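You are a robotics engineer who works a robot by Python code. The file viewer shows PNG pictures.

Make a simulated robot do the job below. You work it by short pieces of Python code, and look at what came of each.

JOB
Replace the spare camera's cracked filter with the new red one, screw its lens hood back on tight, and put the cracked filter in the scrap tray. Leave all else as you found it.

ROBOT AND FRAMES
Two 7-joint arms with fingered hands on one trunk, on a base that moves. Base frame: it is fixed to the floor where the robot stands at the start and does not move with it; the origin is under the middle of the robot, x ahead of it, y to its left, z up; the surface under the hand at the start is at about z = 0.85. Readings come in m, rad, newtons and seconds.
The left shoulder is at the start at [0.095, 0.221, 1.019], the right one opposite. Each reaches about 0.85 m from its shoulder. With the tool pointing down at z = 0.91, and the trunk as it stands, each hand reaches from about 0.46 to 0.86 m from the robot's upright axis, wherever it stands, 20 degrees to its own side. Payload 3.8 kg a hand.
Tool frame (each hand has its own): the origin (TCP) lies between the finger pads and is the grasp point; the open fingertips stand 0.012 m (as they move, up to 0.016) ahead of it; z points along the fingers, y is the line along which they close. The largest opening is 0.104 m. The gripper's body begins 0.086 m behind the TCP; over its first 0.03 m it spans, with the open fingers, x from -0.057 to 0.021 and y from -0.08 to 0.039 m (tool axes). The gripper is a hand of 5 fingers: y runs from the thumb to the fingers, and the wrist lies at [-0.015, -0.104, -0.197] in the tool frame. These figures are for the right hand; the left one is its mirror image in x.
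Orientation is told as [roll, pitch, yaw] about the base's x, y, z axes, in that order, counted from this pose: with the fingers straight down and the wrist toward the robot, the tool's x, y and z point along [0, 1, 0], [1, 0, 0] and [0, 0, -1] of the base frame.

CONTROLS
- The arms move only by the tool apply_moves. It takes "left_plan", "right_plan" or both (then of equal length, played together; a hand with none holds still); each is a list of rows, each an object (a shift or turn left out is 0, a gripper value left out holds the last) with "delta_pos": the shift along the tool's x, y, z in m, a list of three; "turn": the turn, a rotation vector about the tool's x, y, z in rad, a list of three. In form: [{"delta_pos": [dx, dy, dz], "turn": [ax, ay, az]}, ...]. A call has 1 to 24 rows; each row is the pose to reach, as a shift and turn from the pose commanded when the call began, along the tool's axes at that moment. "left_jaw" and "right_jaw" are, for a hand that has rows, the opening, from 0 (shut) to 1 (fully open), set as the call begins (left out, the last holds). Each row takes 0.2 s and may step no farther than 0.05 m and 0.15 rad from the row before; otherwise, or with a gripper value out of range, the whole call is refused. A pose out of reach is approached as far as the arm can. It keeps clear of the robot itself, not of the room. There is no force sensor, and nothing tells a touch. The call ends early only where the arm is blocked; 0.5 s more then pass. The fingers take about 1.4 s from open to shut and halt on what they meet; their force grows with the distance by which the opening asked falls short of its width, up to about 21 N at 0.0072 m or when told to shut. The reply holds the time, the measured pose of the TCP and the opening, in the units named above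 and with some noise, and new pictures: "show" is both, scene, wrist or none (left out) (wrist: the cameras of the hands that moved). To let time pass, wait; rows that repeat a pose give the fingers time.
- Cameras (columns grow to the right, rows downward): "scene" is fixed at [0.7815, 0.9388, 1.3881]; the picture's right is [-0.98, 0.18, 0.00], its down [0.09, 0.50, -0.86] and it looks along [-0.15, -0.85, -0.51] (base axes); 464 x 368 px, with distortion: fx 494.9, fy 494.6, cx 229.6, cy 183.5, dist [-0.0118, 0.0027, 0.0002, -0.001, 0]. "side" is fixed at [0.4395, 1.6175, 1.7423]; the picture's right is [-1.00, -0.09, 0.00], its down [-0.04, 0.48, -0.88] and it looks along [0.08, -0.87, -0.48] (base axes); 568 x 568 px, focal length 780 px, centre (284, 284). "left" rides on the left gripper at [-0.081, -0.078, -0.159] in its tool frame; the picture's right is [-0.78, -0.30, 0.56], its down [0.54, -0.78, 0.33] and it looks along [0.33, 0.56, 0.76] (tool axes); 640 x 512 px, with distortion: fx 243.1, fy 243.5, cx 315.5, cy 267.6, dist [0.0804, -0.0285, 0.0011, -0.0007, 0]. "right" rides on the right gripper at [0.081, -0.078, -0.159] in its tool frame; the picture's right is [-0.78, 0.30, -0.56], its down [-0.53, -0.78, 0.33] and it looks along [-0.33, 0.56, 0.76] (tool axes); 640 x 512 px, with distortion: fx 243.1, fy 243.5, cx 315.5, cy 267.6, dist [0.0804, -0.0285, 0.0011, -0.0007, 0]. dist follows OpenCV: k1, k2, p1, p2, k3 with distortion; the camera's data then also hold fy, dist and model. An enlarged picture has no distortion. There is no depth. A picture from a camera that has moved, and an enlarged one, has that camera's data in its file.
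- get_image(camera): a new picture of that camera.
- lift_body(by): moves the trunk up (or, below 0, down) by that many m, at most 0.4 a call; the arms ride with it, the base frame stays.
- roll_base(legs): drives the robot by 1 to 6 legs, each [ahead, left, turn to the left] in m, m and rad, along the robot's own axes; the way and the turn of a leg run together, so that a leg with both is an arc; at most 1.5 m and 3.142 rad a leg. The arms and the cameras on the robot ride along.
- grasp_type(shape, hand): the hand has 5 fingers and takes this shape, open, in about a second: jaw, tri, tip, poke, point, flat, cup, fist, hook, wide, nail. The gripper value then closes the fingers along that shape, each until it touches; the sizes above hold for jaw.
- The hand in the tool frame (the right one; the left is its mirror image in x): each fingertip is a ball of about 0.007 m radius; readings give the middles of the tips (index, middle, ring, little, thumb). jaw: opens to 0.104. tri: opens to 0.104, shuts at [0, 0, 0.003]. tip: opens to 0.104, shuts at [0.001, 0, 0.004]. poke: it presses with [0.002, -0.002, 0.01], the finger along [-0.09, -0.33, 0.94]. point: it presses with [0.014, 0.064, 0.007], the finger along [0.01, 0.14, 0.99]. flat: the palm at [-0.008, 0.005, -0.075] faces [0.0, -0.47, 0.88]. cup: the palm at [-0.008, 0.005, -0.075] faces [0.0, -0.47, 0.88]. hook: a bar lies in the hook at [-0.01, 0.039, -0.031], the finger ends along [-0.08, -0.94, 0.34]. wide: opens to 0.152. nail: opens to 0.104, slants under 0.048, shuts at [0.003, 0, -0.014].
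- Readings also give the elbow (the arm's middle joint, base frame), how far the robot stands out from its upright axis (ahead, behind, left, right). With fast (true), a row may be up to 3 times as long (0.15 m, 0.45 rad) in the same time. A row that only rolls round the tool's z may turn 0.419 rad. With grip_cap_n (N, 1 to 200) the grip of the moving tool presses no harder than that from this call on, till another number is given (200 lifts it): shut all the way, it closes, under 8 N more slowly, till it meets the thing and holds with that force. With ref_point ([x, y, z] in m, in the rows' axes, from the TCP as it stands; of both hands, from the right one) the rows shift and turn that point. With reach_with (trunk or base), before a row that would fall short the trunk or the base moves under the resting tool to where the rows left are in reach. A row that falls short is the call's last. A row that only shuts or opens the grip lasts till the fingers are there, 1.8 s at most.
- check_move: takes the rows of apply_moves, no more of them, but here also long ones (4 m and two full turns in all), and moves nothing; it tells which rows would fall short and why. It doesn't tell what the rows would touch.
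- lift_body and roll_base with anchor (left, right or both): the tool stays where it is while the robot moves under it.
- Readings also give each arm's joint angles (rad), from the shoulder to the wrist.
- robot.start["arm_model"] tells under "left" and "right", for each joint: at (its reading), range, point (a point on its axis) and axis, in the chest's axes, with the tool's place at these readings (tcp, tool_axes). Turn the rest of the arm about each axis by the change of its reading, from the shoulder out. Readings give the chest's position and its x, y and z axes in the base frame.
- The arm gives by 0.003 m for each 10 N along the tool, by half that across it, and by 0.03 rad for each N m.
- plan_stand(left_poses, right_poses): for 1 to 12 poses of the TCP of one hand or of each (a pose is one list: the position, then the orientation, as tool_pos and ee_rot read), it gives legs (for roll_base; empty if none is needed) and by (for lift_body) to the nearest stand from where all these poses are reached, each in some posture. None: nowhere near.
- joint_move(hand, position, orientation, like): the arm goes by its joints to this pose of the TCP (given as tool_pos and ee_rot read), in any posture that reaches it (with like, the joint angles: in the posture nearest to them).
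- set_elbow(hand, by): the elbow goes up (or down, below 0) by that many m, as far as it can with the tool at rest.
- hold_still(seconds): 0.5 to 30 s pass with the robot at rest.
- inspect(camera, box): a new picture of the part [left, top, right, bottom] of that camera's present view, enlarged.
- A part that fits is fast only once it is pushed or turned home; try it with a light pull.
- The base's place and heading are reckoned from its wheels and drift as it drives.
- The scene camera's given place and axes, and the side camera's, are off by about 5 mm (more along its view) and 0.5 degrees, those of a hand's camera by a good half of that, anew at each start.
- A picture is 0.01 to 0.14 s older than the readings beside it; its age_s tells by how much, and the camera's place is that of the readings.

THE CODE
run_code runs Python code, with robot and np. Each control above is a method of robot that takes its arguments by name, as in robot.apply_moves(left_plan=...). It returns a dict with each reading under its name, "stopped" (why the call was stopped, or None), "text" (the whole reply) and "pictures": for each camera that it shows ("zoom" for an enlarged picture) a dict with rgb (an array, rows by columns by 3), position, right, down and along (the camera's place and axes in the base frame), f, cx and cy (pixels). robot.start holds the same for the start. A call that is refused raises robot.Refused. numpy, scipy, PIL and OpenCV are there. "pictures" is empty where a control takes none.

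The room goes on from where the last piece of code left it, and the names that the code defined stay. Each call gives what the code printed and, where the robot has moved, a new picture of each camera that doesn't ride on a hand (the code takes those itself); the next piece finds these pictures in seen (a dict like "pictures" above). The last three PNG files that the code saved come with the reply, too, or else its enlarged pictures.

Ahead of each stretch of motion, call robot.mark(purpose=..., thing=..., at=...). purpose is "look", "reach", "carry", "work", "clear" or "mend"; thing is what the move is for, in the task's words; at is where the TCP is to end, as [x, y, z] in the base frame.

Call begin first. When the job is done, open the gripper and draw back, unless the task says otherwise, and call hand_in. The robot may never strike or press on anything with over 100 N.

Request:
begin()

```text
The code runs in /workdir/runs/start0.
t: 0.0
left_tool_pos: [0.3196, 0.4389, 1.0931]
left_ee_rot: [0.0, 0.0, 0.001]
left_grip_width: 0.1037
left_shape: jaw
left_fingertips: [[-0.0059, 0.0581, 0.0039], [0.011, 0.059, 0.0043], [0.0271, 0.0608, -0.001], [0.0432, 0.0576, -0.019], [0.0002, -0.058, 0.0023]]
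left_joint angles: [-0.405, 1.368, 1.831, 2.035, 1.754, -2.011, 0.297]
left_elbow: [0.0694, 0.5133, 1.0014]
right_tool_pos: [0.4966, 0.0364, 1.0526]
right_ee_rot: [0.001, -0.001, 0.001]
right_grip_width: 0.1039
right_shape: jaw
right_fingertips: [[0.0062, 0.0577, 0.0029], [-0.011, 0.0592, 0.0036], [-0.0282, 0.059, 0.0006], [-0.0426, 0.0567, -0.0194], [-0.0001, -0.0588, 0.0021]]
right_joint angles: [2.073, 0.246, -1.082, 1.733, -1.974, 1.976, -1.847]
right_elbow: [0.3737, -0.2687, 1.089]
trunk travel left (down, up): [-0.115, 0.342]
robot x, y, heading: [0.0008, -0.0025, -0.004]
stands out: [0.573, 0.316, 0.573, 0.334]
chest position: [0.0566, -0.0001, 1.0313]
chest axes: [[0.954, 0.0, -0.2997], [0.0, 1.0, -0.0001], [0.2997, 0.0001, 0.954]]
at 0 s; pictures: scene, side
```

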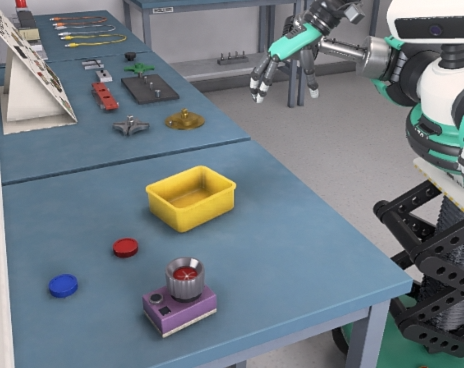

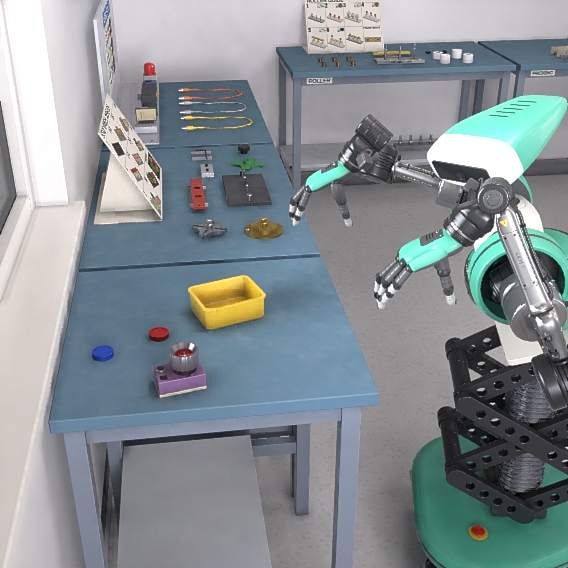

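```python
import json
from PIL import Image
print(robot.start.keys())
print(robot.start['text'] if 'text' in robot.start else '')
print(json.dumps(robot.start['arm_model'],default=lambda o:o.tolist()))
r1=robot.inspect(camera='scene',box=[130,245,235,345])
r2=robot.inspect(camera='scene',box=[35,220,155,310])
r3=robot.inspect(camera='side',box=[135,320,225,410])
print(r1['text']); print(r1['pictures']['zoom'].keys(), r1['pictures']['zoom']['rgb'].shape)
```

```text
dict_keys(['stopped', 'text', 't', 'left_tool_pos', 'left_ee_rot', 'left_grip_width', 'left_shape', 'left_fingertips', 'left_joint angles', 'left_elbow', 'right_tool_pos', 'right_ee_rot', 'right_grip_width', 'right_shape', 'right_fingertips', 'right_joint angles', 'right_elbow', 'trunk travel left (down, up)', 'robot x, y, heading', 'stands out', 'chest position', 'chest axes', 'pictures', 'arm_model'])
t: 0.0
left_tool_pos: [0.3196, 0.4389, 1.0931]
left_ee_rot: [0.0, 0.0, 0.001]
left_grip_width: 0.1037
left_shape: jaw
left_fingertips: [[-0.0059, 0.0581, 0.0039], [0.011, 0.059, 0.0043], [0.0271, 0.0608, -0.001], [0.0432, 0.0576, -0.019], [0.0002, -0.058, 0.0023]]
left_joint angles: [-0.405, 1.368, 1.831, 2.035, 1.754, -2.011, 0.297]
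left_elbow: [0.0694, 0.5133, 1.0014]
right_tool_pos: [0.4966, 0.0364, 1.0526]
right_ee_rot: [0.001, -0.001, 0.001]
right_grip_width: 0.1039
right_shape: jaw
right_fingertips: [[0.0062, 0.0577, 0.0029], [-0.011, 0.0592, 0.0036], [-0.0282, 0.059, 0.0006], [-0.0426, 0.0567, -0.0194], [-0.0001, -0.0588, 0.0021]]
right_joint angles: [2.073, 0.246, -1.082, 1.733, -1.974, 1.976, -1.847]
right_elbow: [0.3737, -0.2687, 1.089]
trunk travel left (down, up): [-0.115, 0.342]
robot x, y, heading: [0.0008, -0.0025, -0.004]
stands out: [0.573, 0.316, 0.573, 0.334]
chest position: [0.0566, -0.0001, 1.0313]
chest axes: [[0.954, 0.0, -0.2997], [0.0, 1.0, -0.0001], [0.2997, 0.0001, 0.954]]
{"left": {"at": [-0.40544, 1.36851, 1.83172, 2.03488, 1.75458, -2.0101, 0.29653], "range": [[-1.15192, 2.96706], [-0.40143, 2.56563], [-2.56563, 2.56563], [0.03491, 2.51327], [-2.86234, 2.86234], [-2.00713, 2.00713], [-3.00197, 3.00197]], "point": [[0.0396, 0.1519, 0.0002], [0.0396, 0.221, 0.0002], [0.0327, 0.3068, -0.016], [0.0205, 0.5128, -0.0249], [0.0367, 0.5135, 0.0829], [0.0718, 0.4544, 0.2951], [0.1165, 0.4543, 0.2631]], "axis": [[0.0, -1.0, -0.0001], [0.919, 0.0001, -0.3942], [0.0793, -0.9796, 0.1846], [0.9875, 0.0519, -0.1487], [-0.1572, 0.2649, -0.9514], [-0.1707, -0.9561, -0.2381], [-0.8135, 0.0004, 0.5815]], "slides": [false, false, false, false, false, false, false], "tcp": [0.2305, 0.4393, 0.1382], "tool_axes": [[0.0008, 1.0, 0.0004], [0.954, -0.0008, 0.2997], [0.2997, 0.0001, -0.954]]}, "right": {"at": [2.0731, 0.24592, -1.08158, 1.73398, -1.97344, 1.97624, -1.84586], "range": [[-1.15192, 2.96706], [-0.40143, 2.56563], [-2.56563, 2.56563], [0.03491, 2.51327], [-2.86234, 2.86234], [-2.00713, 2.00713], [-3.00197, 3.00197]], "point": [[0.0397, -0.1522, 0.0002], [0.0397, -0.2212, 0.0002], [0.1141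, -0.2426, 0.0411], [0.2868, -0.267, 0.1518], [0.293, -0.1772, 0.2133], [0.2538, 0.02, 0.3098], [0.2985, 0.02, 0.2778]], "axis": [[0.0, -1.0, -0.0001], [0.4816, 0.0001, -0.8764], [0.85, -0.2434, 0.4671], [-0.5254, -0.4559, 0.7184], [-0.1756, 0.8843, 0.4327], [-0.5601, 0.2718, -0.7826], [0.8133, 0.0003, -0.5819]], "slides": [false, false, false, false, false, false, false], "tcp": [0.4125, 0.0351, 0.1529], "tool_axes": [[-0.0002, 1.0, 0.0003], [0.9542, 0.0001, 0.2993], [0.2993, 0.0003, -0.9542]]}}
3.73 times; it has an f, cx and cy of its own
dict_keys(['position', 'right', 'down', 'along', 'f', 'cx', 'cy', 'age_s', 'rgb']) (374, 464, 3)
at 0 s; pictures: 002_zoom.png, 003_zoom.png, 004_zoom.png
```

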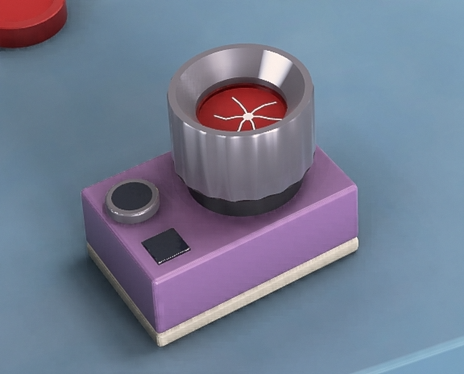

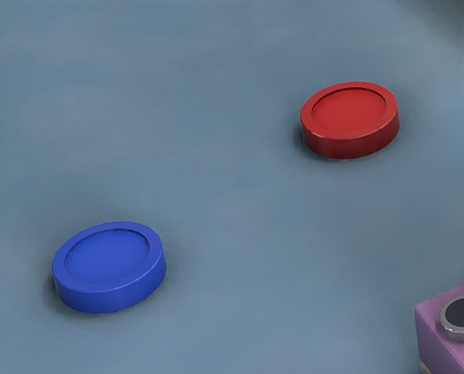

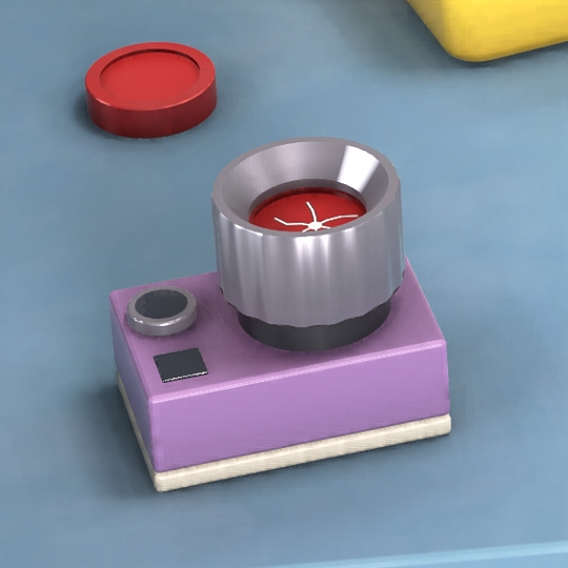

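```python
import cv2
from scipy.spatial.transform import Rotation as Rot
def ray(p,u,v):
    f=p['f']; fy=p.get('fy',f)
    if p.get('dist') is not None:
        K=np.array([[f,0,p['cx']],[0,fy,p['cy']],[0,0,1.]])
        x,y=cv2.undistortPointsIter(np.array([[[u,v]]],float),K,np.array(p['dist'],float),None,None,(cv2.TERM_CRITERIA_COUNT|cv2.TERM_CRITERIA_EPS,50,1e-9))[0,0]
    else:
        x,y=(u-p['cx'])/f,(v-p['cy'])/fy
    d=np.array(p['right'])*x+np.array(p['down'])*y+np.array(p['along'])
    return np.array(p['position'],float),d/np.linalg.norm(d)
def proj(p,X):
    X=np.atleast_2d(X)-np.array(p['position'])
    c=np.stack([X@np.array(p['right']),X@np.array(p['down']),X@np.array(p['along'])],1)
    f=p['f']; fy=p.get('fy',f)
    K=np.array([[f,0,p['cx']],[0,fy,p['cy']],[0,0,1.]])
    d=np.array(p['dist'],float) if p.get('dist') is not None else np.zeros(5)
    return cv2.projectPoints(c,np.zeros(3),np.zeros(3),K,d)[0][:,0]
def onz(p,u,v,z):
    o,d=ray(p,u,v); return o+d*(z-o[2])/d[2]
def tri(obs):
    A=np.zeros((3,3));b=np.zeros(3);rs=[]
    for p,u,v in obs:
        o,d=ray(p,u,v);M=np.eye(3)-np.outer(d,d);A+=M;b+=M@o;rs.append((o,M))
    X=np.linalg.solve(A,b)
    return X,[round(float(np.linalg.norm(M@(X-o))),4) for o,M in rs]
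np.set_printoptions(precision=4,suppress=True)
z1,z2,z3=[r['pictures']['zoom'] for r in (r1,r2,r3)]
for k in z1: 
    if k!='rgb': print(k,z1[k],z3[k])
print('crack',tri([(z1,248,117),(z3,315,226)]))
print('dial',tri([(z1,132,196),(z3,161,303)]))
print('top corner near',tri([(z1,154,282),(z3,149,401)]))
print('bot corner near',tri([(z1,161,346),(z3,158,491)]))
print('top corner right',tri([(z1,357,187),(z3,446,342)]))
print('bot corner right',tri([(z1,358,249),(z3,451,432)]))
print('top corner left',tri([(z1,83,189),(z3,110,292)]))
print('red',tri([(z2,350,110),(z3,150,73)]))
print('hood top',tri([(z1,241,88),(z3,307,185)]))
r4=robot.inspect(camera='scene',box=[135,150,250,245])
r5=robot.inspect(camera='side',box=[180,255,275,350])
r6=robot.inspect(camera='side',box=[85,300,180,395])
```

```text
position [0.7815 0.9388 1.3881] [0.4395 1.6175 1.7423]
right [-0.9838  0.1791  0.    ] [-0.9961 -0.0886  0.    ]
down [ 0.0912  0.5012 -0.8605] [-0.0426  0.4785 -0.877 ]
along [-0.1541 -0.8466 -0.5094] [ 0.0777 -0.8736 -0.4804]
f 1846.9 4924.5
cx 407.8 940.4
cy -229.8 -227.2
age_s 0.04 0.048
crack (array([0.7438, 0.37  , 0.8889]), [0.0018, 0.0018])
dial (array([0.7926, 0.3772, 0.8617]), [0.0016, 0.0016])
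top corner near (array([0.7871, 0.4186, 0.8547]), [0.0018, 0.0018])
bot corner near (array([0.7867, 0.4201, 0.8215]), [0.0015, 0.0015])
top corner right (array([0.702 , 0.3836, 0.8571]), [0.0016, 0.0016])
bot corner right (array([0.7021, 0.3836, 0.8227]), [0.0014, 0.0014])
top corner left (array([0.8124, 0.3631, 0.8552]), [0.002, 0.002])
red (array([0.8396, 0.2013, 0.833 ]), [0.0013, 0.0013])
hood top (array([0.7458, 0.3685, 0.903 ]), [0.0019, 0.0019])
at 0 s; pictures: 005_zoom.png, 006_zoom.png, 007_zoom.png
```

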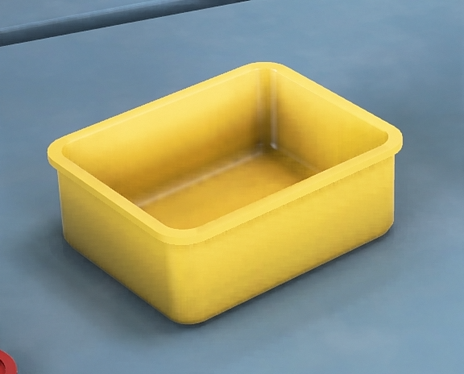

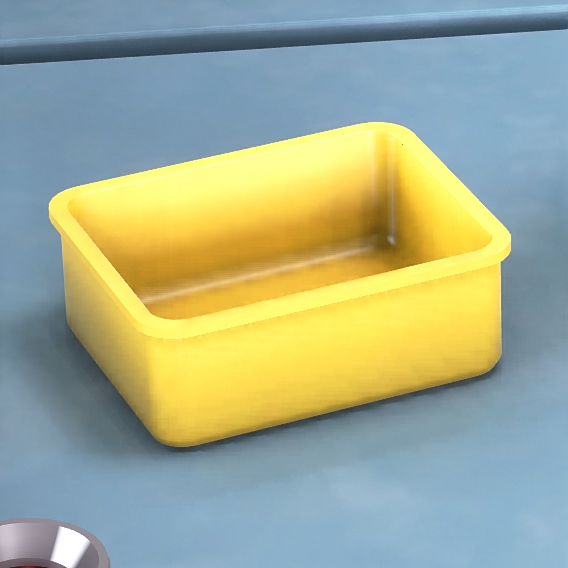

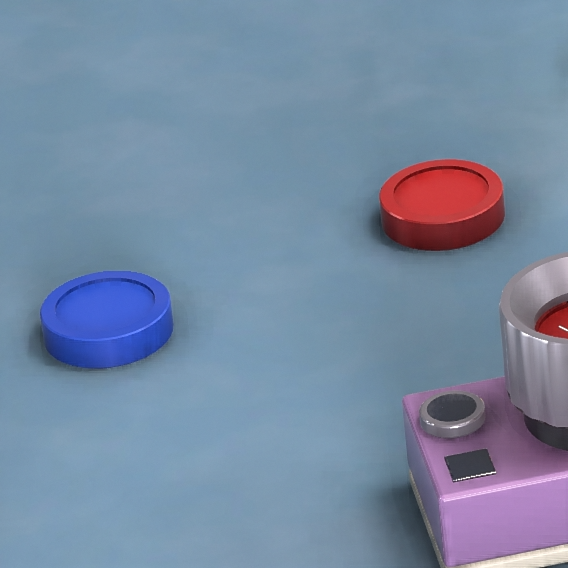

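```python
z4,z5,z6=[r['pictures']['zoom'] for r in (r4,r5,r6)]
L0=robot.get_image(camera='left')['pictures']['left']
R0=robot.get_image(camera='right')['pictures']['right']
Image.fromarray(L0['rgb']).save('L0.png');Image.fromarray(R0['rgb']).save('R0.png')
print({k:v for k,v in L0.items() if k!='rgb'})
print({k:v for k,v in R0.items() if k!='rgb'})
```

```text
{'position': array([0.2392, 0.3587, 1.2522]), 'right': array([-0.2962, -0.7761, -0.5568]), 'down': array([-0.7772,  0.5346, -0.3318]), 'along': array([ 0.5551,  0.3344, -0.7615]), 'f': 243.1, 'cx': 315.5, 'cy': 267.6, 'fy': 243.5, 'dist': array([ 0.0804, -0.0285,  0.0011, -0.0007,  0.    ]), 'model': 'radial', 'age_s': 0.031}
{'position': array([0.4178, 0.1159, 1.2119]), 'right': array([ 0.2974, -0.7761,  0.556 ]), 'down': array([-0.7769, -0.5352, -0.3317]), 'along': array([ 0.555 , -0.3333, -0.7621]), 'f': 243.1, 'cx': 315.5, 'cy': 267.6, 'fy': 243.5, 'dist': array([ 0.0804, -0.0285,  0.0011, -0.0007,  0.    ]), 'model': 'radial', 'age_s': 0.019}
at 0 s; pictures: L0.png, R0.png
```

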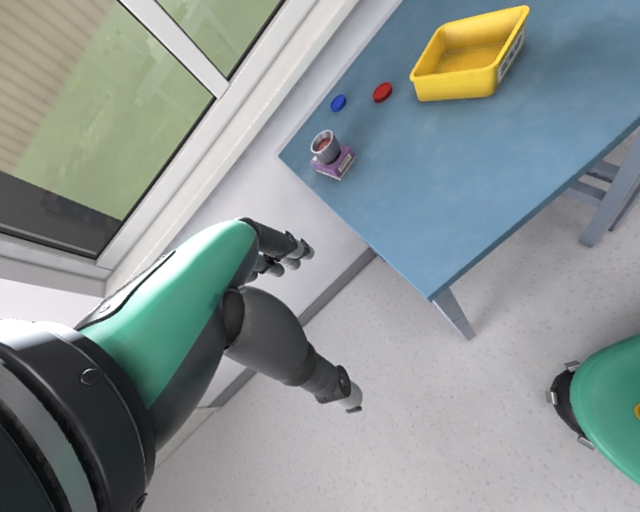

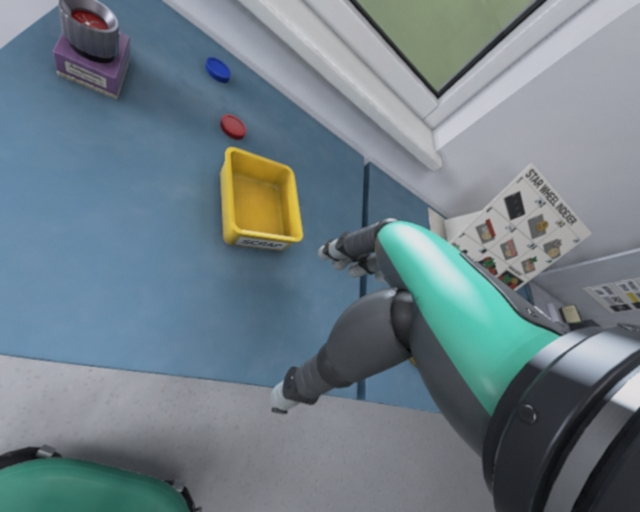

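```python
z7=robot.inspect(camera='right',box=[35,0,160,105])['pictures']['zoom']
z8=robot.inspect(camera='left',box=[290,70,410,190])['pictures']['zoom']
z9=robot.inspect(camera='right',box=[180,40,330,260])['pictures']['zoom']
```

```text
at 0 s; pictures: 010_zoom.png, 011_zoom.png, 012_zoom.png
```

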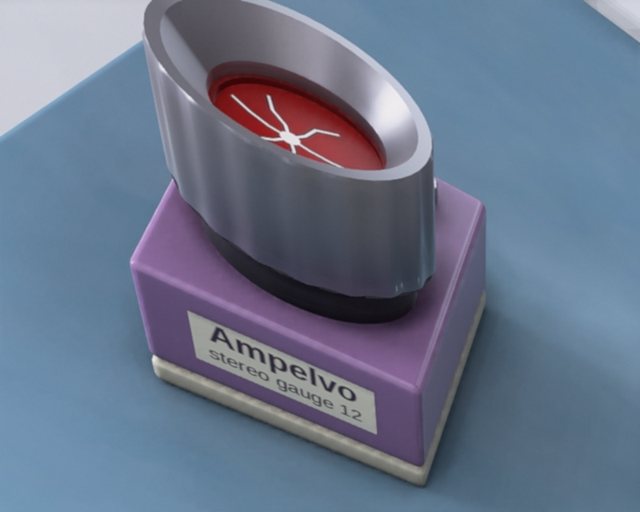

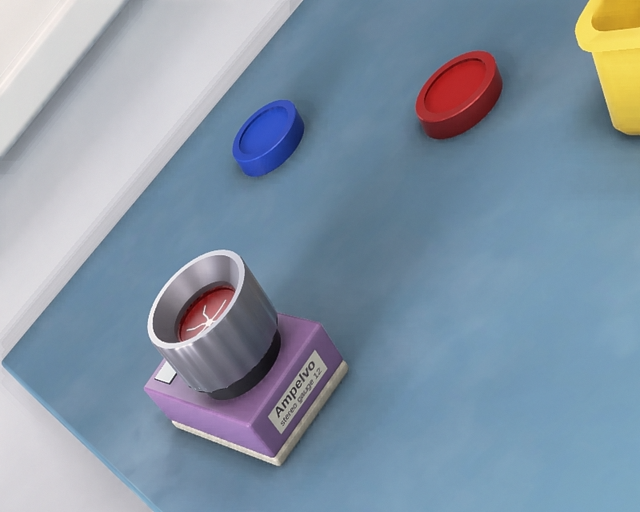

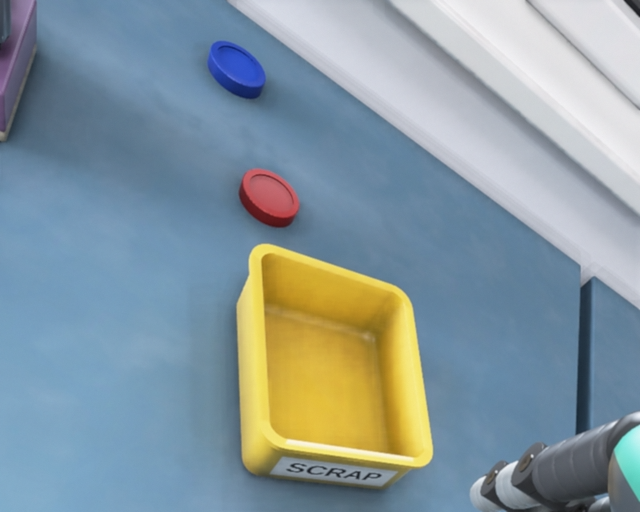

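```python
from scipy.optimize import least_squares
camof={'z1':0,'z2':0,'z4':0,'z3':1,'z5':1,'z6':1,'z7':3,'z9':3,'z8':2}
Z=dict(z1=z1,z2=z2,z3=z3,z4=z4,z5=z5,z6=z6,z7=z7,z8=z8,z9=z9)
pts={
'crack':[('z1',248,117),('z3',315,226),('z7',289,138),('z8',209,323)],
'A':[('z1',357,187),('z3',446,342),('z7',132,263),('z8',281,431)],
'Ab':[('z1',358,249),('z3',451,432),('z7',155,375),('z8',278,465)],
'B':[('z7',419,386),('z8',320,323)],
'Bb':[('z7',425,486),('z8',348,369)],
'C':[('z1',83,189),('z3',110,292),('z7',486,204)],
'D':[('z1',154,282),('z3',149,401),('z8',144,388)],
'Db':[('z1',161,346),('z3',158,491),('z8',172,425)],
'red':[('z2',350,110),('z3',150,73),('z6',442,192),('z8',457,87),('z9',271,194)],
'blue':[('z2',107,256),('z6',106,308),('z8',266,132),('z9',238,66)],
'hood':[('z1',241,88),('z3',307,185),('z8',197,298)],
}
def corr(p,c):
    q=dict(p);R=Rot.from_rotvec(c[3:]).as_matrix()
    q['position']=np.array(p['position'])+c[:3]
    for k in('right','down','along'):q[k]=R@np.array(p[k])
    return q
names=list(pts)
X0=np.array([tri([(Z[z],u,v) for z,u,v in pts[n]])[0] for n in names])
sig=np.array([[.004]*3+[.006]*3]*2+[[.0025]*3+[.004]*3]*2)
def res(x):
    C=x[:24].reshape(4,6);X=x[24:].reshape(-1,3);r=list((C/sig).ravel())
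    for n,P in zip(names,X):
        for z,u,v in pts[n]:
            r+=list((proj(corr(Z[z],C[camof[z]]),P)[0]-[u,v])/2.0)
    return np.array(r)
s=least_squares(res,np.r_[np.zeros(24),X0.ravel()],x_scale=0.001)
C=s.x[:24].reshape(4,6);X=s.x[24:].reshape(-1,3)
print(C,s.cost)
cov=np.linalg.inv(s.jac.T@s.jac);sd=np.sqrt(np.diag(cov))[24:].reshape(-1,3)
for n,a,b,c in zip(names,X,X0,sd):print(n,a,b,c)
PT=dict(zip(names,X))
ZC={k:corr(Z[k],C[camof[k]]) for k in Z}
```

```text
[[-0.0029  0.0024  0.0048 -0.0093  0.004  -0.0013]
 [ 0.0003 -0.0038  0.0036 -0.0062 -0.0025 -0.0027]
 [ 0.      0.0027  0.0015  0.002   0.0018 -0.0032]
 [ 0.001  -0.0021 -0.0048 -0.0067 -0.001   0.0035]] 102.21857471771382
crack [0.7387 0.3826 0.9139] [0.7438 0.3893 0.9087] [0.0028 0.0022 0.0028]
A [0.6969 0.3934 0.8811] [0.7015 0.396  0.8716] [0.0027 0.0022 0.0029]
Ab [0.6981 0.3952 0.849 ] [0.7031 0.4024 0.8432] [0.0028 0.0022 0.003 ]
B [0.7268 0.3416 0.8809] [0.7206 0.341  0.8893] [0.0032 0.0023 0.0032]
Bb [0.7286 0.3419 0.8446] [0.7221 0.3414 0.8542] [0.0033 0.0024 0.0035]
C [0.8055 0.3769 0.8824] [0.8101 0.3872 0.8773] [0.003  0.0023 0.003 ]
D [0.7802 0.4347 0.8844] [0.7858 0.4365 0.8736] [0.0029 0.0024 0.0029]
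Db [0.7796 0.4368 0.8531] [0.7855 0.4386 0.8421] [0.0029 0.0024 0.003 ]
red [0.8318 0.2164 0.8602] [0.8375 0.2202 0.85  ] [0.0034 0.0025 0.0034]
blue [0.9304 0.2999 0.8593] [0.9363 0.3044 0.8524] [0.0035 0.0026 0.0033]
hood [0.7404 0.3824 0.929 ] [0.746  0.3837 0.9182] [0.0028 0.0023 0.0028]
at 0 s; pictures: none, as the robot has not moved
```

```python
for n in names:
    print(n,[(z,np.round(proj(ZC[z],PT[n])[0]-[u,v],1).tolist()) for z,u,v in pts[n]])
def circ(c,r,n=90):
    t=np.linspace(0,2*np.pi,n);return np.array(c)+np.stack([r*np.cos(t),r*np.sin(t),0*t],1)
def over(p,curves,s=2,cols=None):
    im=cv2.resize(np.ascontiguousarray(p['rgb']),None,fx=s,fy=s,interpolation=cv2.INTER_CUBIC)
    for i,cv in enumerate(curves):
        q=(proj(p,cv)+0.5)*s-0.5
        cv2.polylines(im,[np.round(q*16).astype(np.int32)],False,(0,255,0) if cols is None else cols[i],1,cv2.LINE_AA,4)
    return im
h=PT['hood']
cv=[circ(h,0.026),circ(h-[0,0,0.034],0.026),circ([h[0],h[1],0.882],0.021),circ(PT['red'],0.0205),circ(PT['red']-[0,0,0.01],0.0205)]
for k in('z3','z7','z8'):Image.fromarray(over(ZC[k],cv)).save(f'o_{k}.png')
```

```text
crack [('z1', [-0.3, 0.1]), ('z3', [-0.6, 0.7]), ('z7', [-0.2, -2.1]), ('z8', [5.9, 0.2])]
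A [('z1', [1.6, -1.0]), ('z3', [3.5, 0.7]), ('z7', [1.1, 7.1]), ('z8', [-21.9, -4.9])]
Ab [('z1', [-0.8, 0.0]), ('z3', [-1.3, 0.2]), ('z7', [-1.0, -2.3]), ('z8', [7.7, 0.5])]
B [('z7', [0.4, -0.9]), ('z8', [1.5, 1.0])]
Bb [('z7', [0.7, -1.7]), ('z8', [2.7, 1.8])]
C [('z1', [-1.8, -0.0]), ('z3', [1.0, -0.2]), ('z7', [-0.6, 0.3])]
D [('z1', [0.3, 1.3]), ('z3', [-0.3, -1.2]), ('z8', [0.5, 0.3])]
Db [('z1', [0.6, 1.1]), ('z3', [-1.0, -1.8]), ('z8', [1.1, 1.8])]
red [('z2', [-0.5, -1.9]), ('z3', [0.5, 2.6]), ('z6', [-0.5, -0.8]), ('z8', [0.7, -0.8]), ('z9', [-1.2, -0.8])]
blue [('z2', [0.4, 0.4]), ('z6', [-0.2, 0.3]), ('z8', [1.1, -0.9]), ('z9', [-0.2, -1.2])]
hood [('z1', [0.6, -0.7]), ('z3', [-1.2, -0.5]), ('z8', [0.7, 1.6])]
at 0 s; pictures: o_z3.png, o_z7.png, o_z8.png
```

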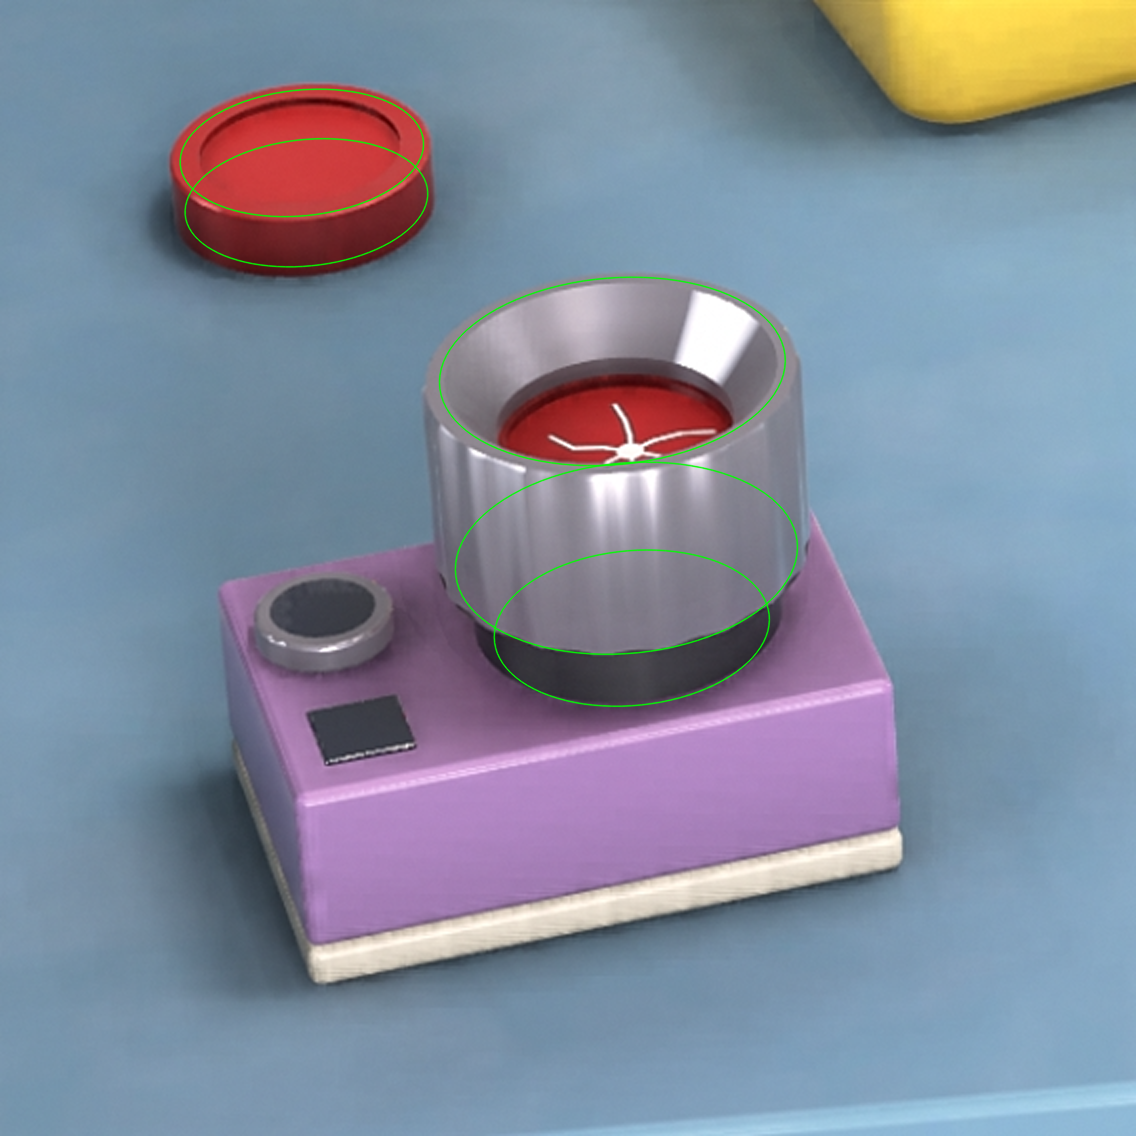

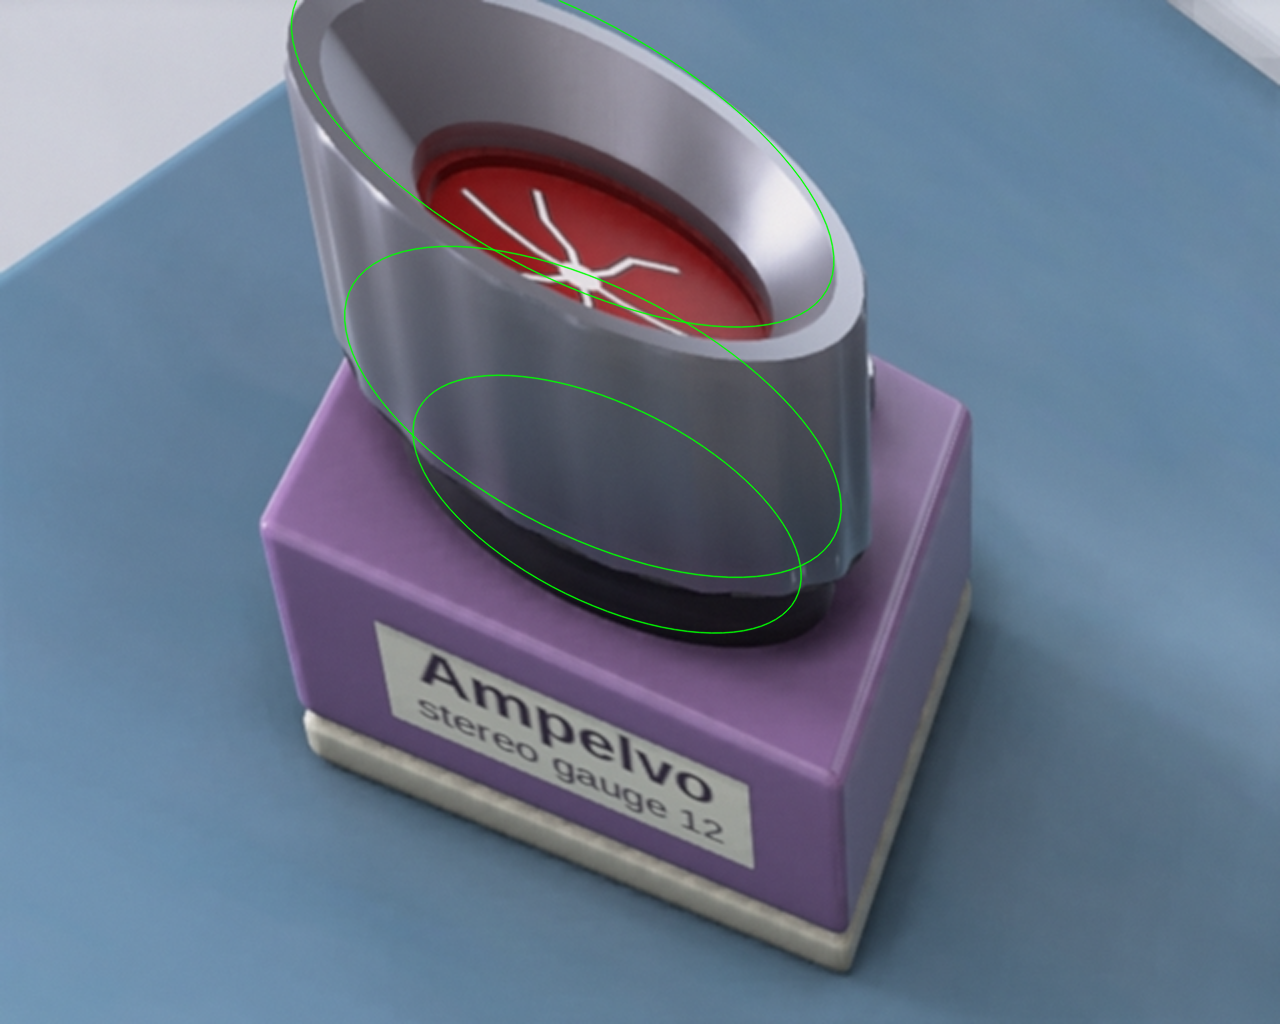

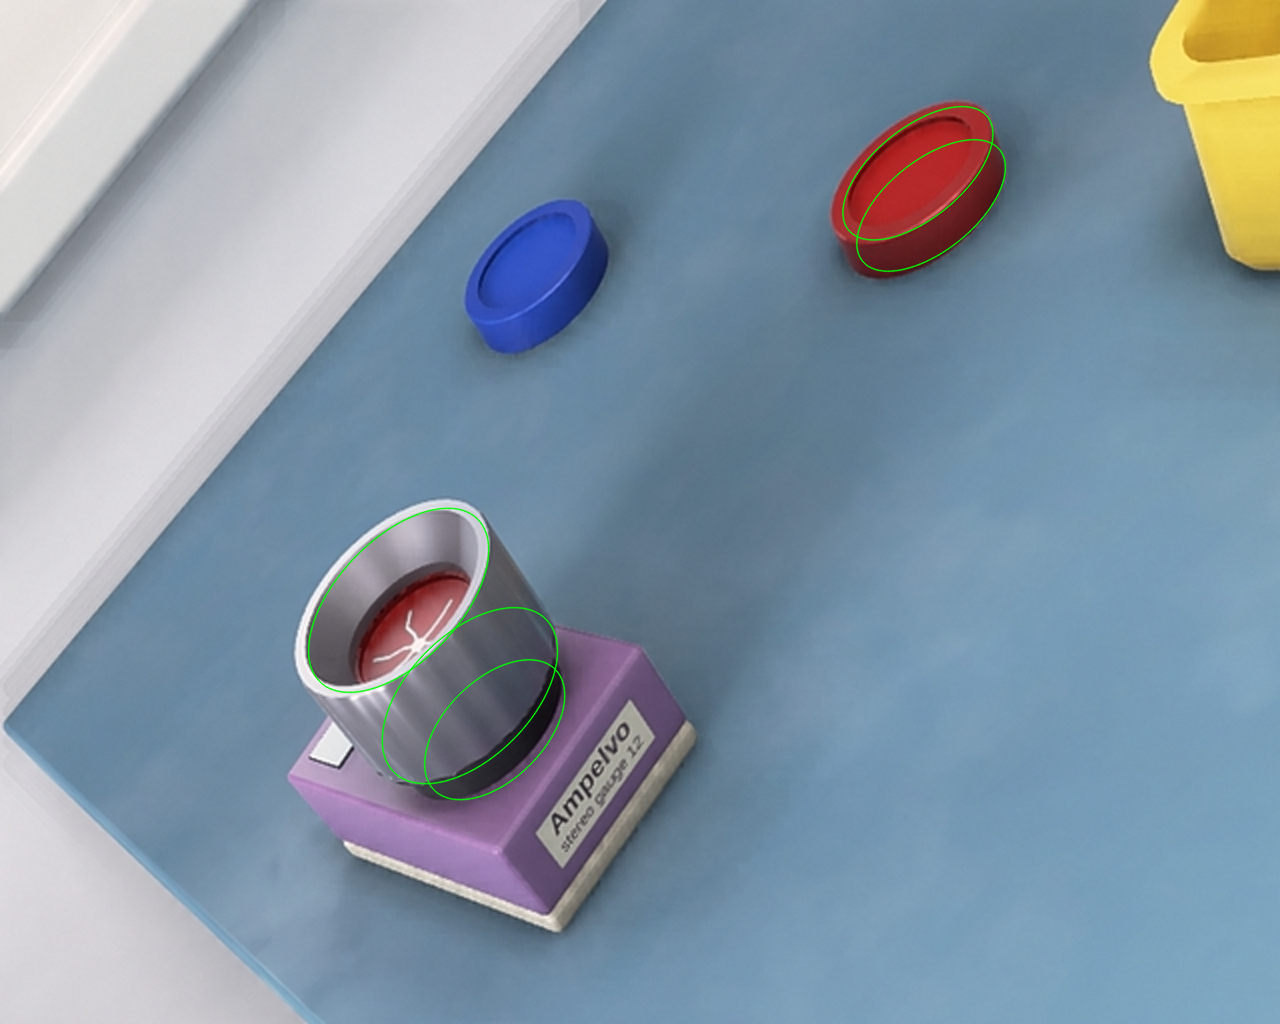

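```python
pts['A'][3]=('z8',249,424)
pts['A'][1]=('z3',445,341)
pts['hood']=[('z1',241,88),('z3',307,185),('z8',197,298),('z7',288,86)]
del pts['hood'][3]
names=list(pts)
X0=np.array([tri([(Z[z],u,v) for z,u,v in pts[n]])[0] for n in names])
s=least_squares(res,np.r_[np.zeros(24),X0.ravel()],x_scale=0.001)
C=s.x[:24].reshape(4,6);X=s.x[24:].reshape(-1,3)
print(C,s.cost)
PT=dict(zip(names,X));ZC={k:corr(Z[k],C[camof[k]]) for k in Z}
for n in names:
    print(n,PT[n],[(z,np.round(proj(ZC[z],PT[n])[0]-[u,v],1).tolist()) for z,u,v in pts[n]])
for a,b in('AB','BC','CD','DA'):
    d=PT[b]-PT[a];print(a,b,np.linalg.norm(d[:2]),np.degrees(np.arctan2(d[1],d[0])))
for nm,o in dict(t1=[('z4',50,150),('z5',52,200),('z9',405,290)],t2=[('z4',180,240),('z5',160,333),('z9',255,247)],t3=[('z4',401,140),('z5',509,245),('z9',268,441)],t4=[('z4',268,63),('z5',395,124),('z9',429,462)]).items():
    print(nm,tri([(ZC[z],u,v) for z,u,v in o]))
SC=corr(robot.start['pictures']['scene'],C[0]);SD=corr(robot.start['pictures']['side'],C[1])
for u,v in[(50,421),(379,391),(320,254),(80,268)]:print('table',onz(SD,u,v,0.85))
for u,v in[(412,279),(251,139)]:print('table',onz(SC,u,v,0.85))
h=PT['hood']
cv=[circ(h,0.0275),circ(h-[0,0,0.034],0.028),circ([h[0],h[1],0.882],0.023),circ(PT['red'],0.022),circ(PT['red']-[0,0,0.011],0.022)]
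for k in('z3','z7','z8'):Image.fromarray(over(ZC[k],cv)).save(f'o_{k}.png')
```

```text
[[-0.0017  0.0034  0.0047 -0.0083  0.0028 -0.0003]
 [ 0.0011 -0.0037  0.0025 -0.006  -0.0029 -0.0015]
 [-0.0006  0.0013 -0.0001 -0.0002 -0.0002  0.0011]
 [ 0.0008 -0.0012 -0.0027 -0.0023  0.0018 -0.001 ]] 9.602665009185309
crack [0.7407 0.3849 0.9141] [('z1', [0.5, -0.1]), ('z3', [-0.4, 0.0]), ('z7', [0.0, 0.0]), ('z8', [0.0, 0.0])]
A [0.7    0.3971 0.8825] [('z1', [0.4, -0.7]), ('z3', [0.2, 0.4]), ('z7', [0.7, -0.3]), ('z8', [-0.5, 1.0])]
Ab [0.6999 0.3978 0.8493] [('z1', [1.0, 0.1]), ('z3', [-0.3, 0.1]), ('z7', [0.6, -0.9]), ('z8', [1.2, 0.8])]
B [0.726  0.3422 0.8831] [('z7', [-0.4, 0.9]), ('z8', [-1.5, -1.0])]
Bb [0.7273 0.3424 0.8473] [('z7', [0.0, -0.0]), ('z8', [0.0, 0.0])]
C [0.8078 0.3792 0.8825] [('z1', [-1.7, 0.0]), ('z3', [0.4, -0.8]), ('z7', [-1.2, 0.7])]
D [0.7826 0.435  0.8827] [('z1', [0.0, 1.3]), ('z3', [0.4, -0.5]), ('z8', [-0.0, -0.9])]
Db [0.7821 0.437  0.8513] [('z1', [0.3, 1.0]), ('z3', [-0.3, -1.1]), ('z8', [0.5, 0.6])]
red [0.8346 0.2169 0.8588] [('z2', [-0.8, -2.1]), ('z3', [0.7, 2.5]), ('z6', [-0.3, -0.9]), ('z8', [-0.3, -0.0]), ('z9', [-0.0, -0.0])]
blue [0.933  0.3009 0.8583] [('z2', [0.4, 0.4]), ('z6', [-0.2, 0.2]), ('z8', [0.3, -0.8]), ('z9', [-0.1, -0.4])]
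hood [0.7428 0.3826 0.9273] [('z1', [0.1, -0.6]), ('z3', [-0.3, 0.0]), ('z8', [0.2, 0.6])]
A B 0.06074143680064881 -64.69356196685578
B C 0.08975077414598029 24.330869474919883
C D 0.061220431521177815 114.28611755543983
D A 0.09083408857779793 -155.36144963967016
t1 (array([0.7911, 0.0971, 0.9027]), [0.0019, 0.0007, 0.0026])
t2 (array([0.7339, 0.1893, 0.9007]), [0.0004, 0.0007, 0.0005])
t3 (array([0.6161, 0.115 , 0.8997]), [0.001, 0.001, 0.0001])
t4 (array([0.6715, 0.0223, 0.9004]), [0.0013, 0.0013, 0.0018])
table [0.9666 0.5216 0.85  ]
table [0.3671 0.3789 0.85  ]
table [ 0.5081 -0.2091  0.85  ]
table [ 1.1055 -0.0797  0.85  ]
table [0.3721 0.3832 0.85  ]
table [ 0.5156 -0.194   0.85  ]
at 0 s; pictures: o_z3.png, o_z7.png, o_z8.png
```

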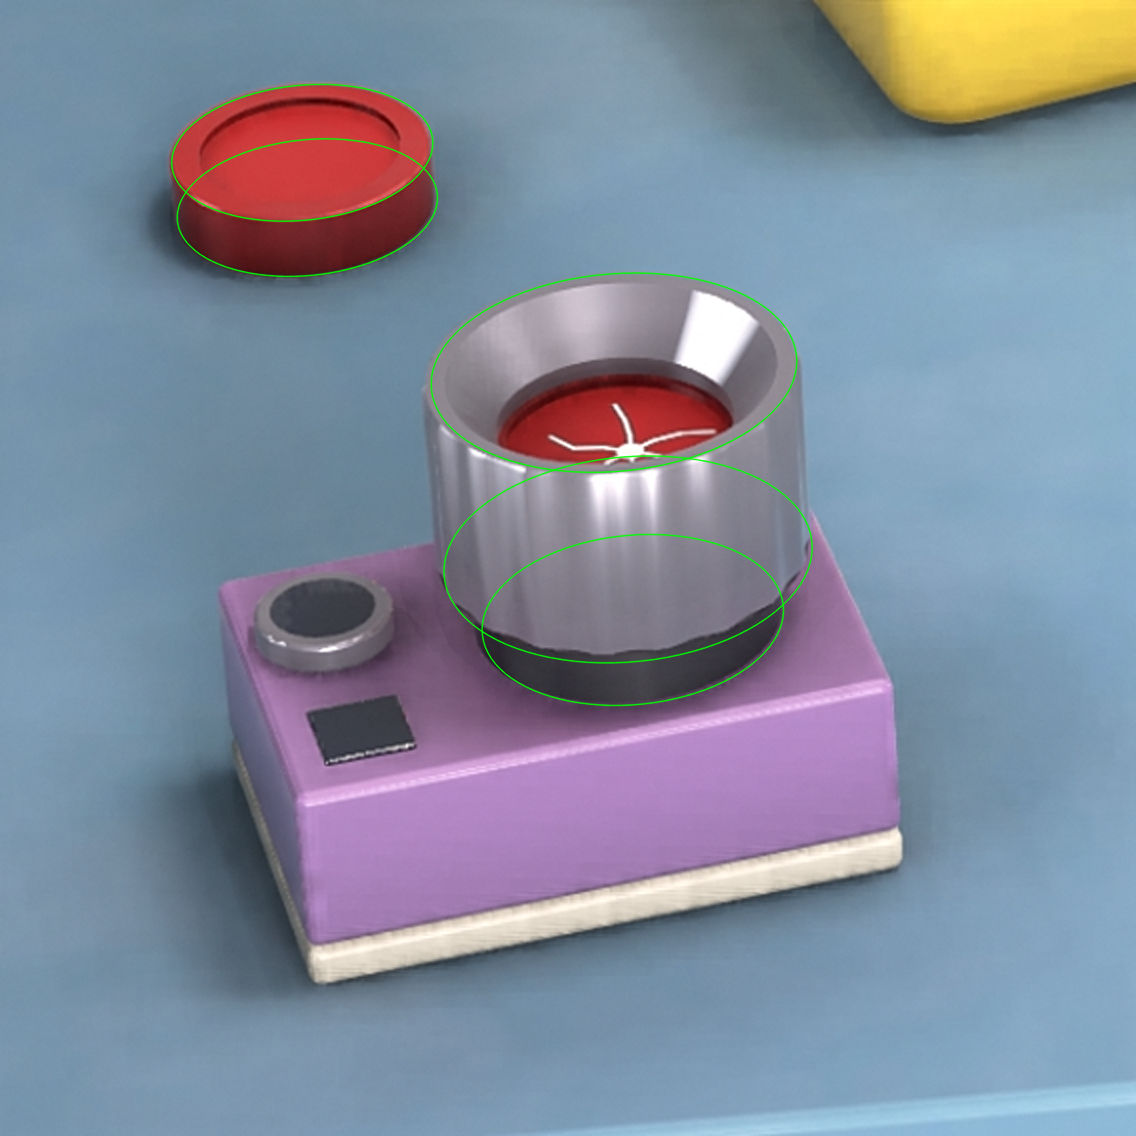

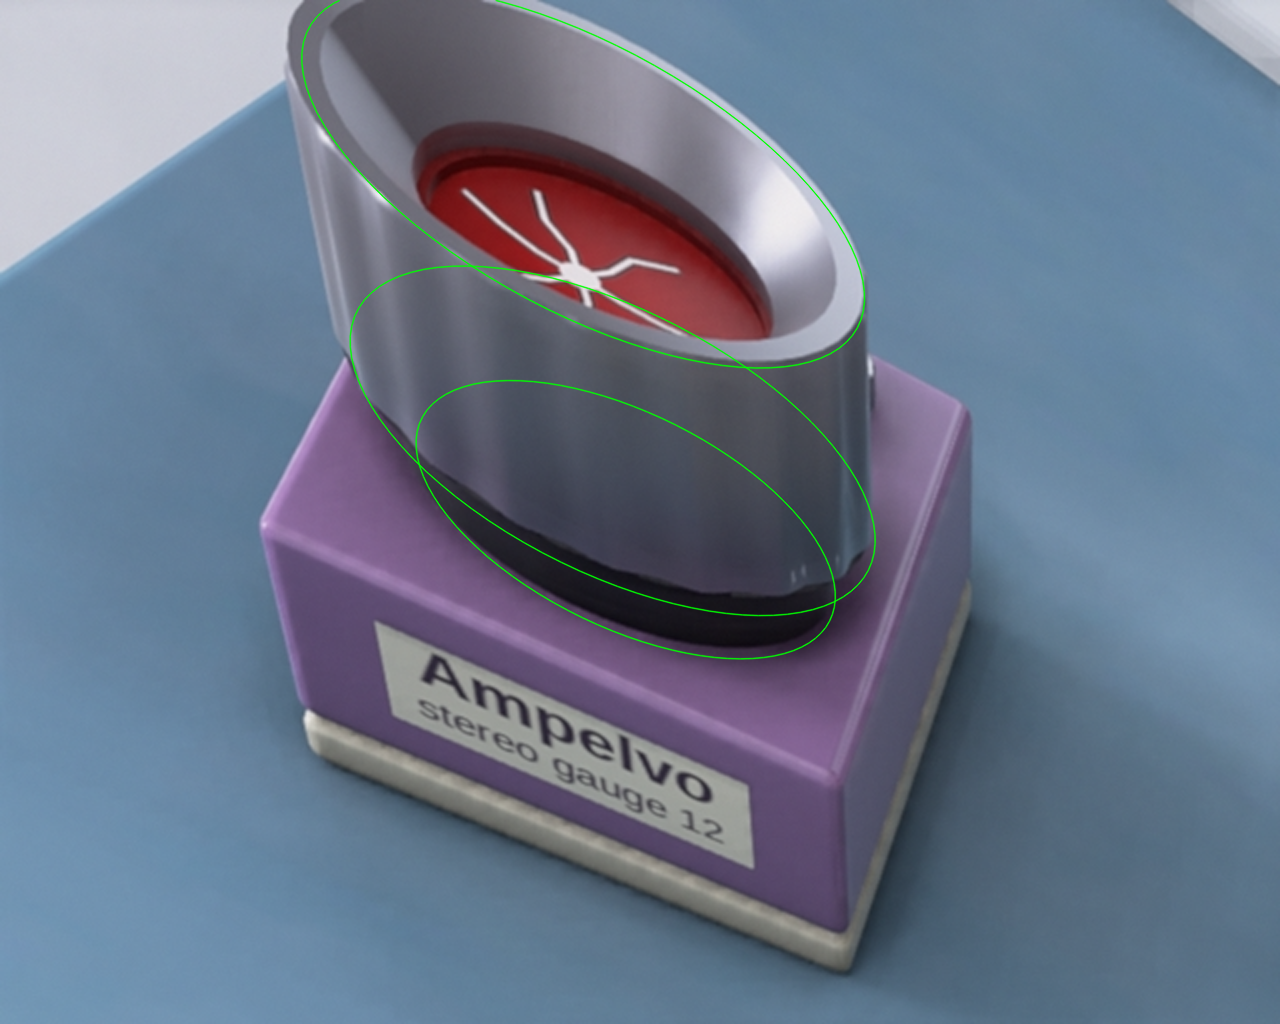

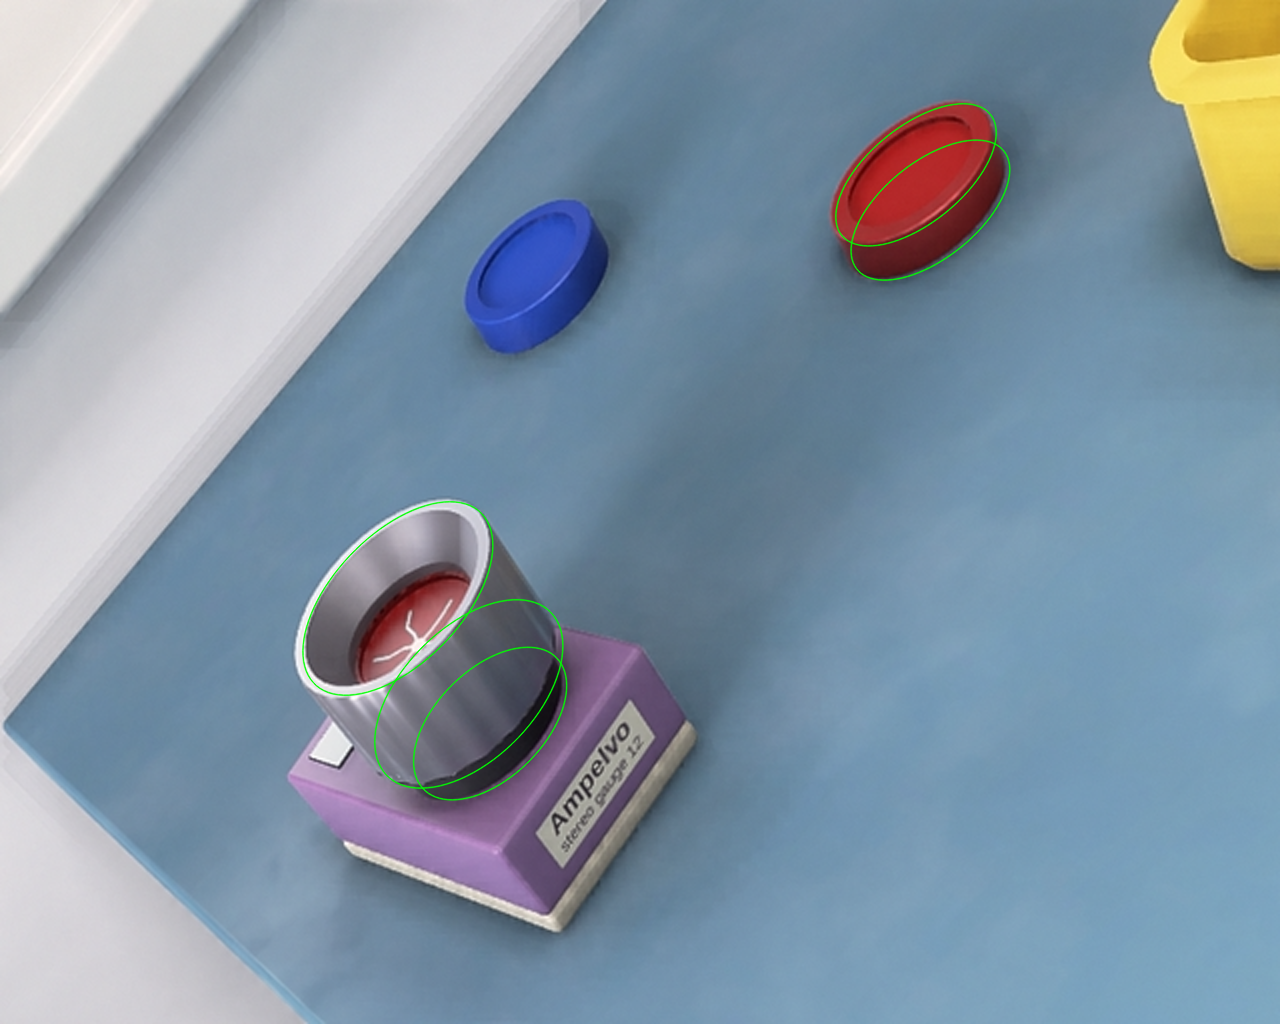

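```python
h1=robot.inspect(camera='side',box=[275,100,425,250])['pictures']['zoom']
h2=robot.inspect(camera='side',box=[360,160,530,330])['pictures']['zoom']
h3=robot.inspect(camera='scene',box=[235,0,385,120])['pictures']['zoom']
```

```text
at 0 s; pictures: 013_zoom.png, 014_zoom.png, 015_zoom.png
```

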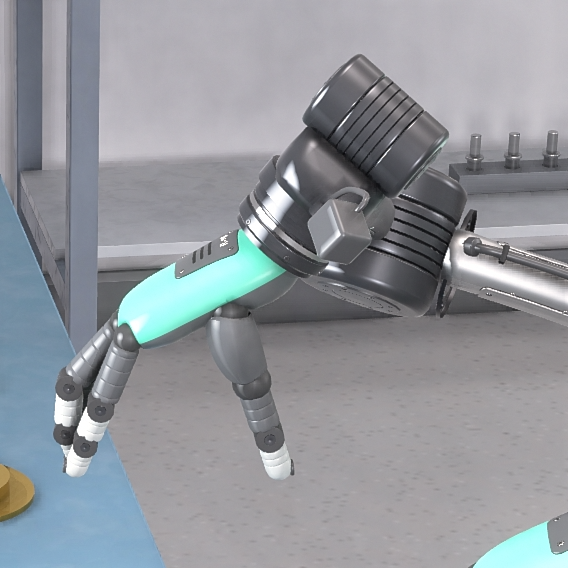

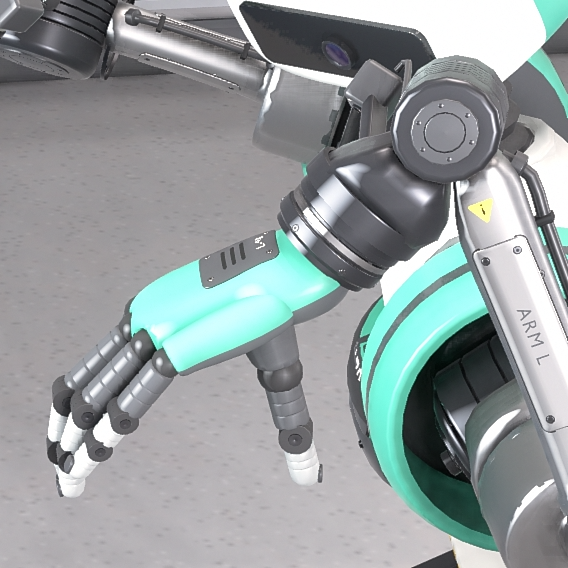

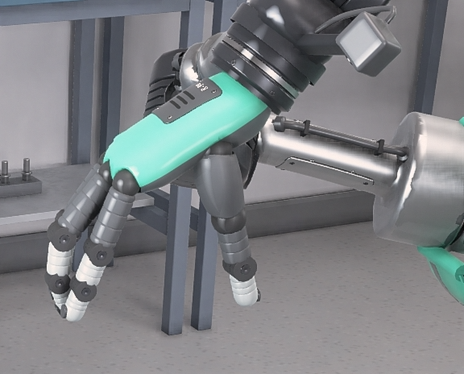

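```python
b1=robot.inspect(camera='side',box=[300,300,568,568])['pictures']['zoom']
b2=robot.inspect(camera='side',box=[0,150,300,568])['pictures']['zoom']
for z in (0.85,0.80,0.9):
    print(z,[onz(SD,u,v,z) for u,v in[(68,233),(22,568),(35,233),(0,300)]])
print([onz(SD,u,v,0.25) for u,v in[(412,470),(415,530),(440,440),(430,566)]])
Rc=corr(R0,C[3]);Lc=corr(L0,C[2])
print('sill corner',tri([(SD,68,233),(Rc,441,168)]))
print('window corner',tri([(SD,35,205),(Rc,430,128)]))
```

```text
0.85 [array([ 1.2052, -0.283 ,  0.85  ]), array([0.8888, 0.8534, 0.85  ]), array([ 1.2958, -0.2755,  0.85  ]), array([1.2398, 0.0952, 0.85  ])]
0.8 [array([ 1.2479, -0.3889,  0.8   ]), array([0.9139, 0.8109, 0.8   ]), array([ 1.3436, -0.3811,  0.8   ]), array([1.2845, 0.0103, 0.8   ])]
0.9 [array([ 1.1624, -0.177 ,  0.9   ]), array([0.8638, 0.8959, 0.9   ]), array([ 1.248 , -0.1699,  0.9   ]), array([1.1952, 0.18  , 0.9   ])]
[array([ 0.2332, -0.084 ,  0.25  ]), array([0.2382, 0.1403, 0.25  ]), array([ 0.1439, -0.2209,  0.25  ]), array([0.2091, 0.2538, 0.25  ])]
sill corner (array([ 1.1971, -0.266 ,  0.9016]), [0.0398, 0.0398])
window corner (array([ 1.2364, -0.1718,  0.9751]), [0.0027, 0.0027])
at 0 s; pictures: 016_zoom.png, 017_zoom.png
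```

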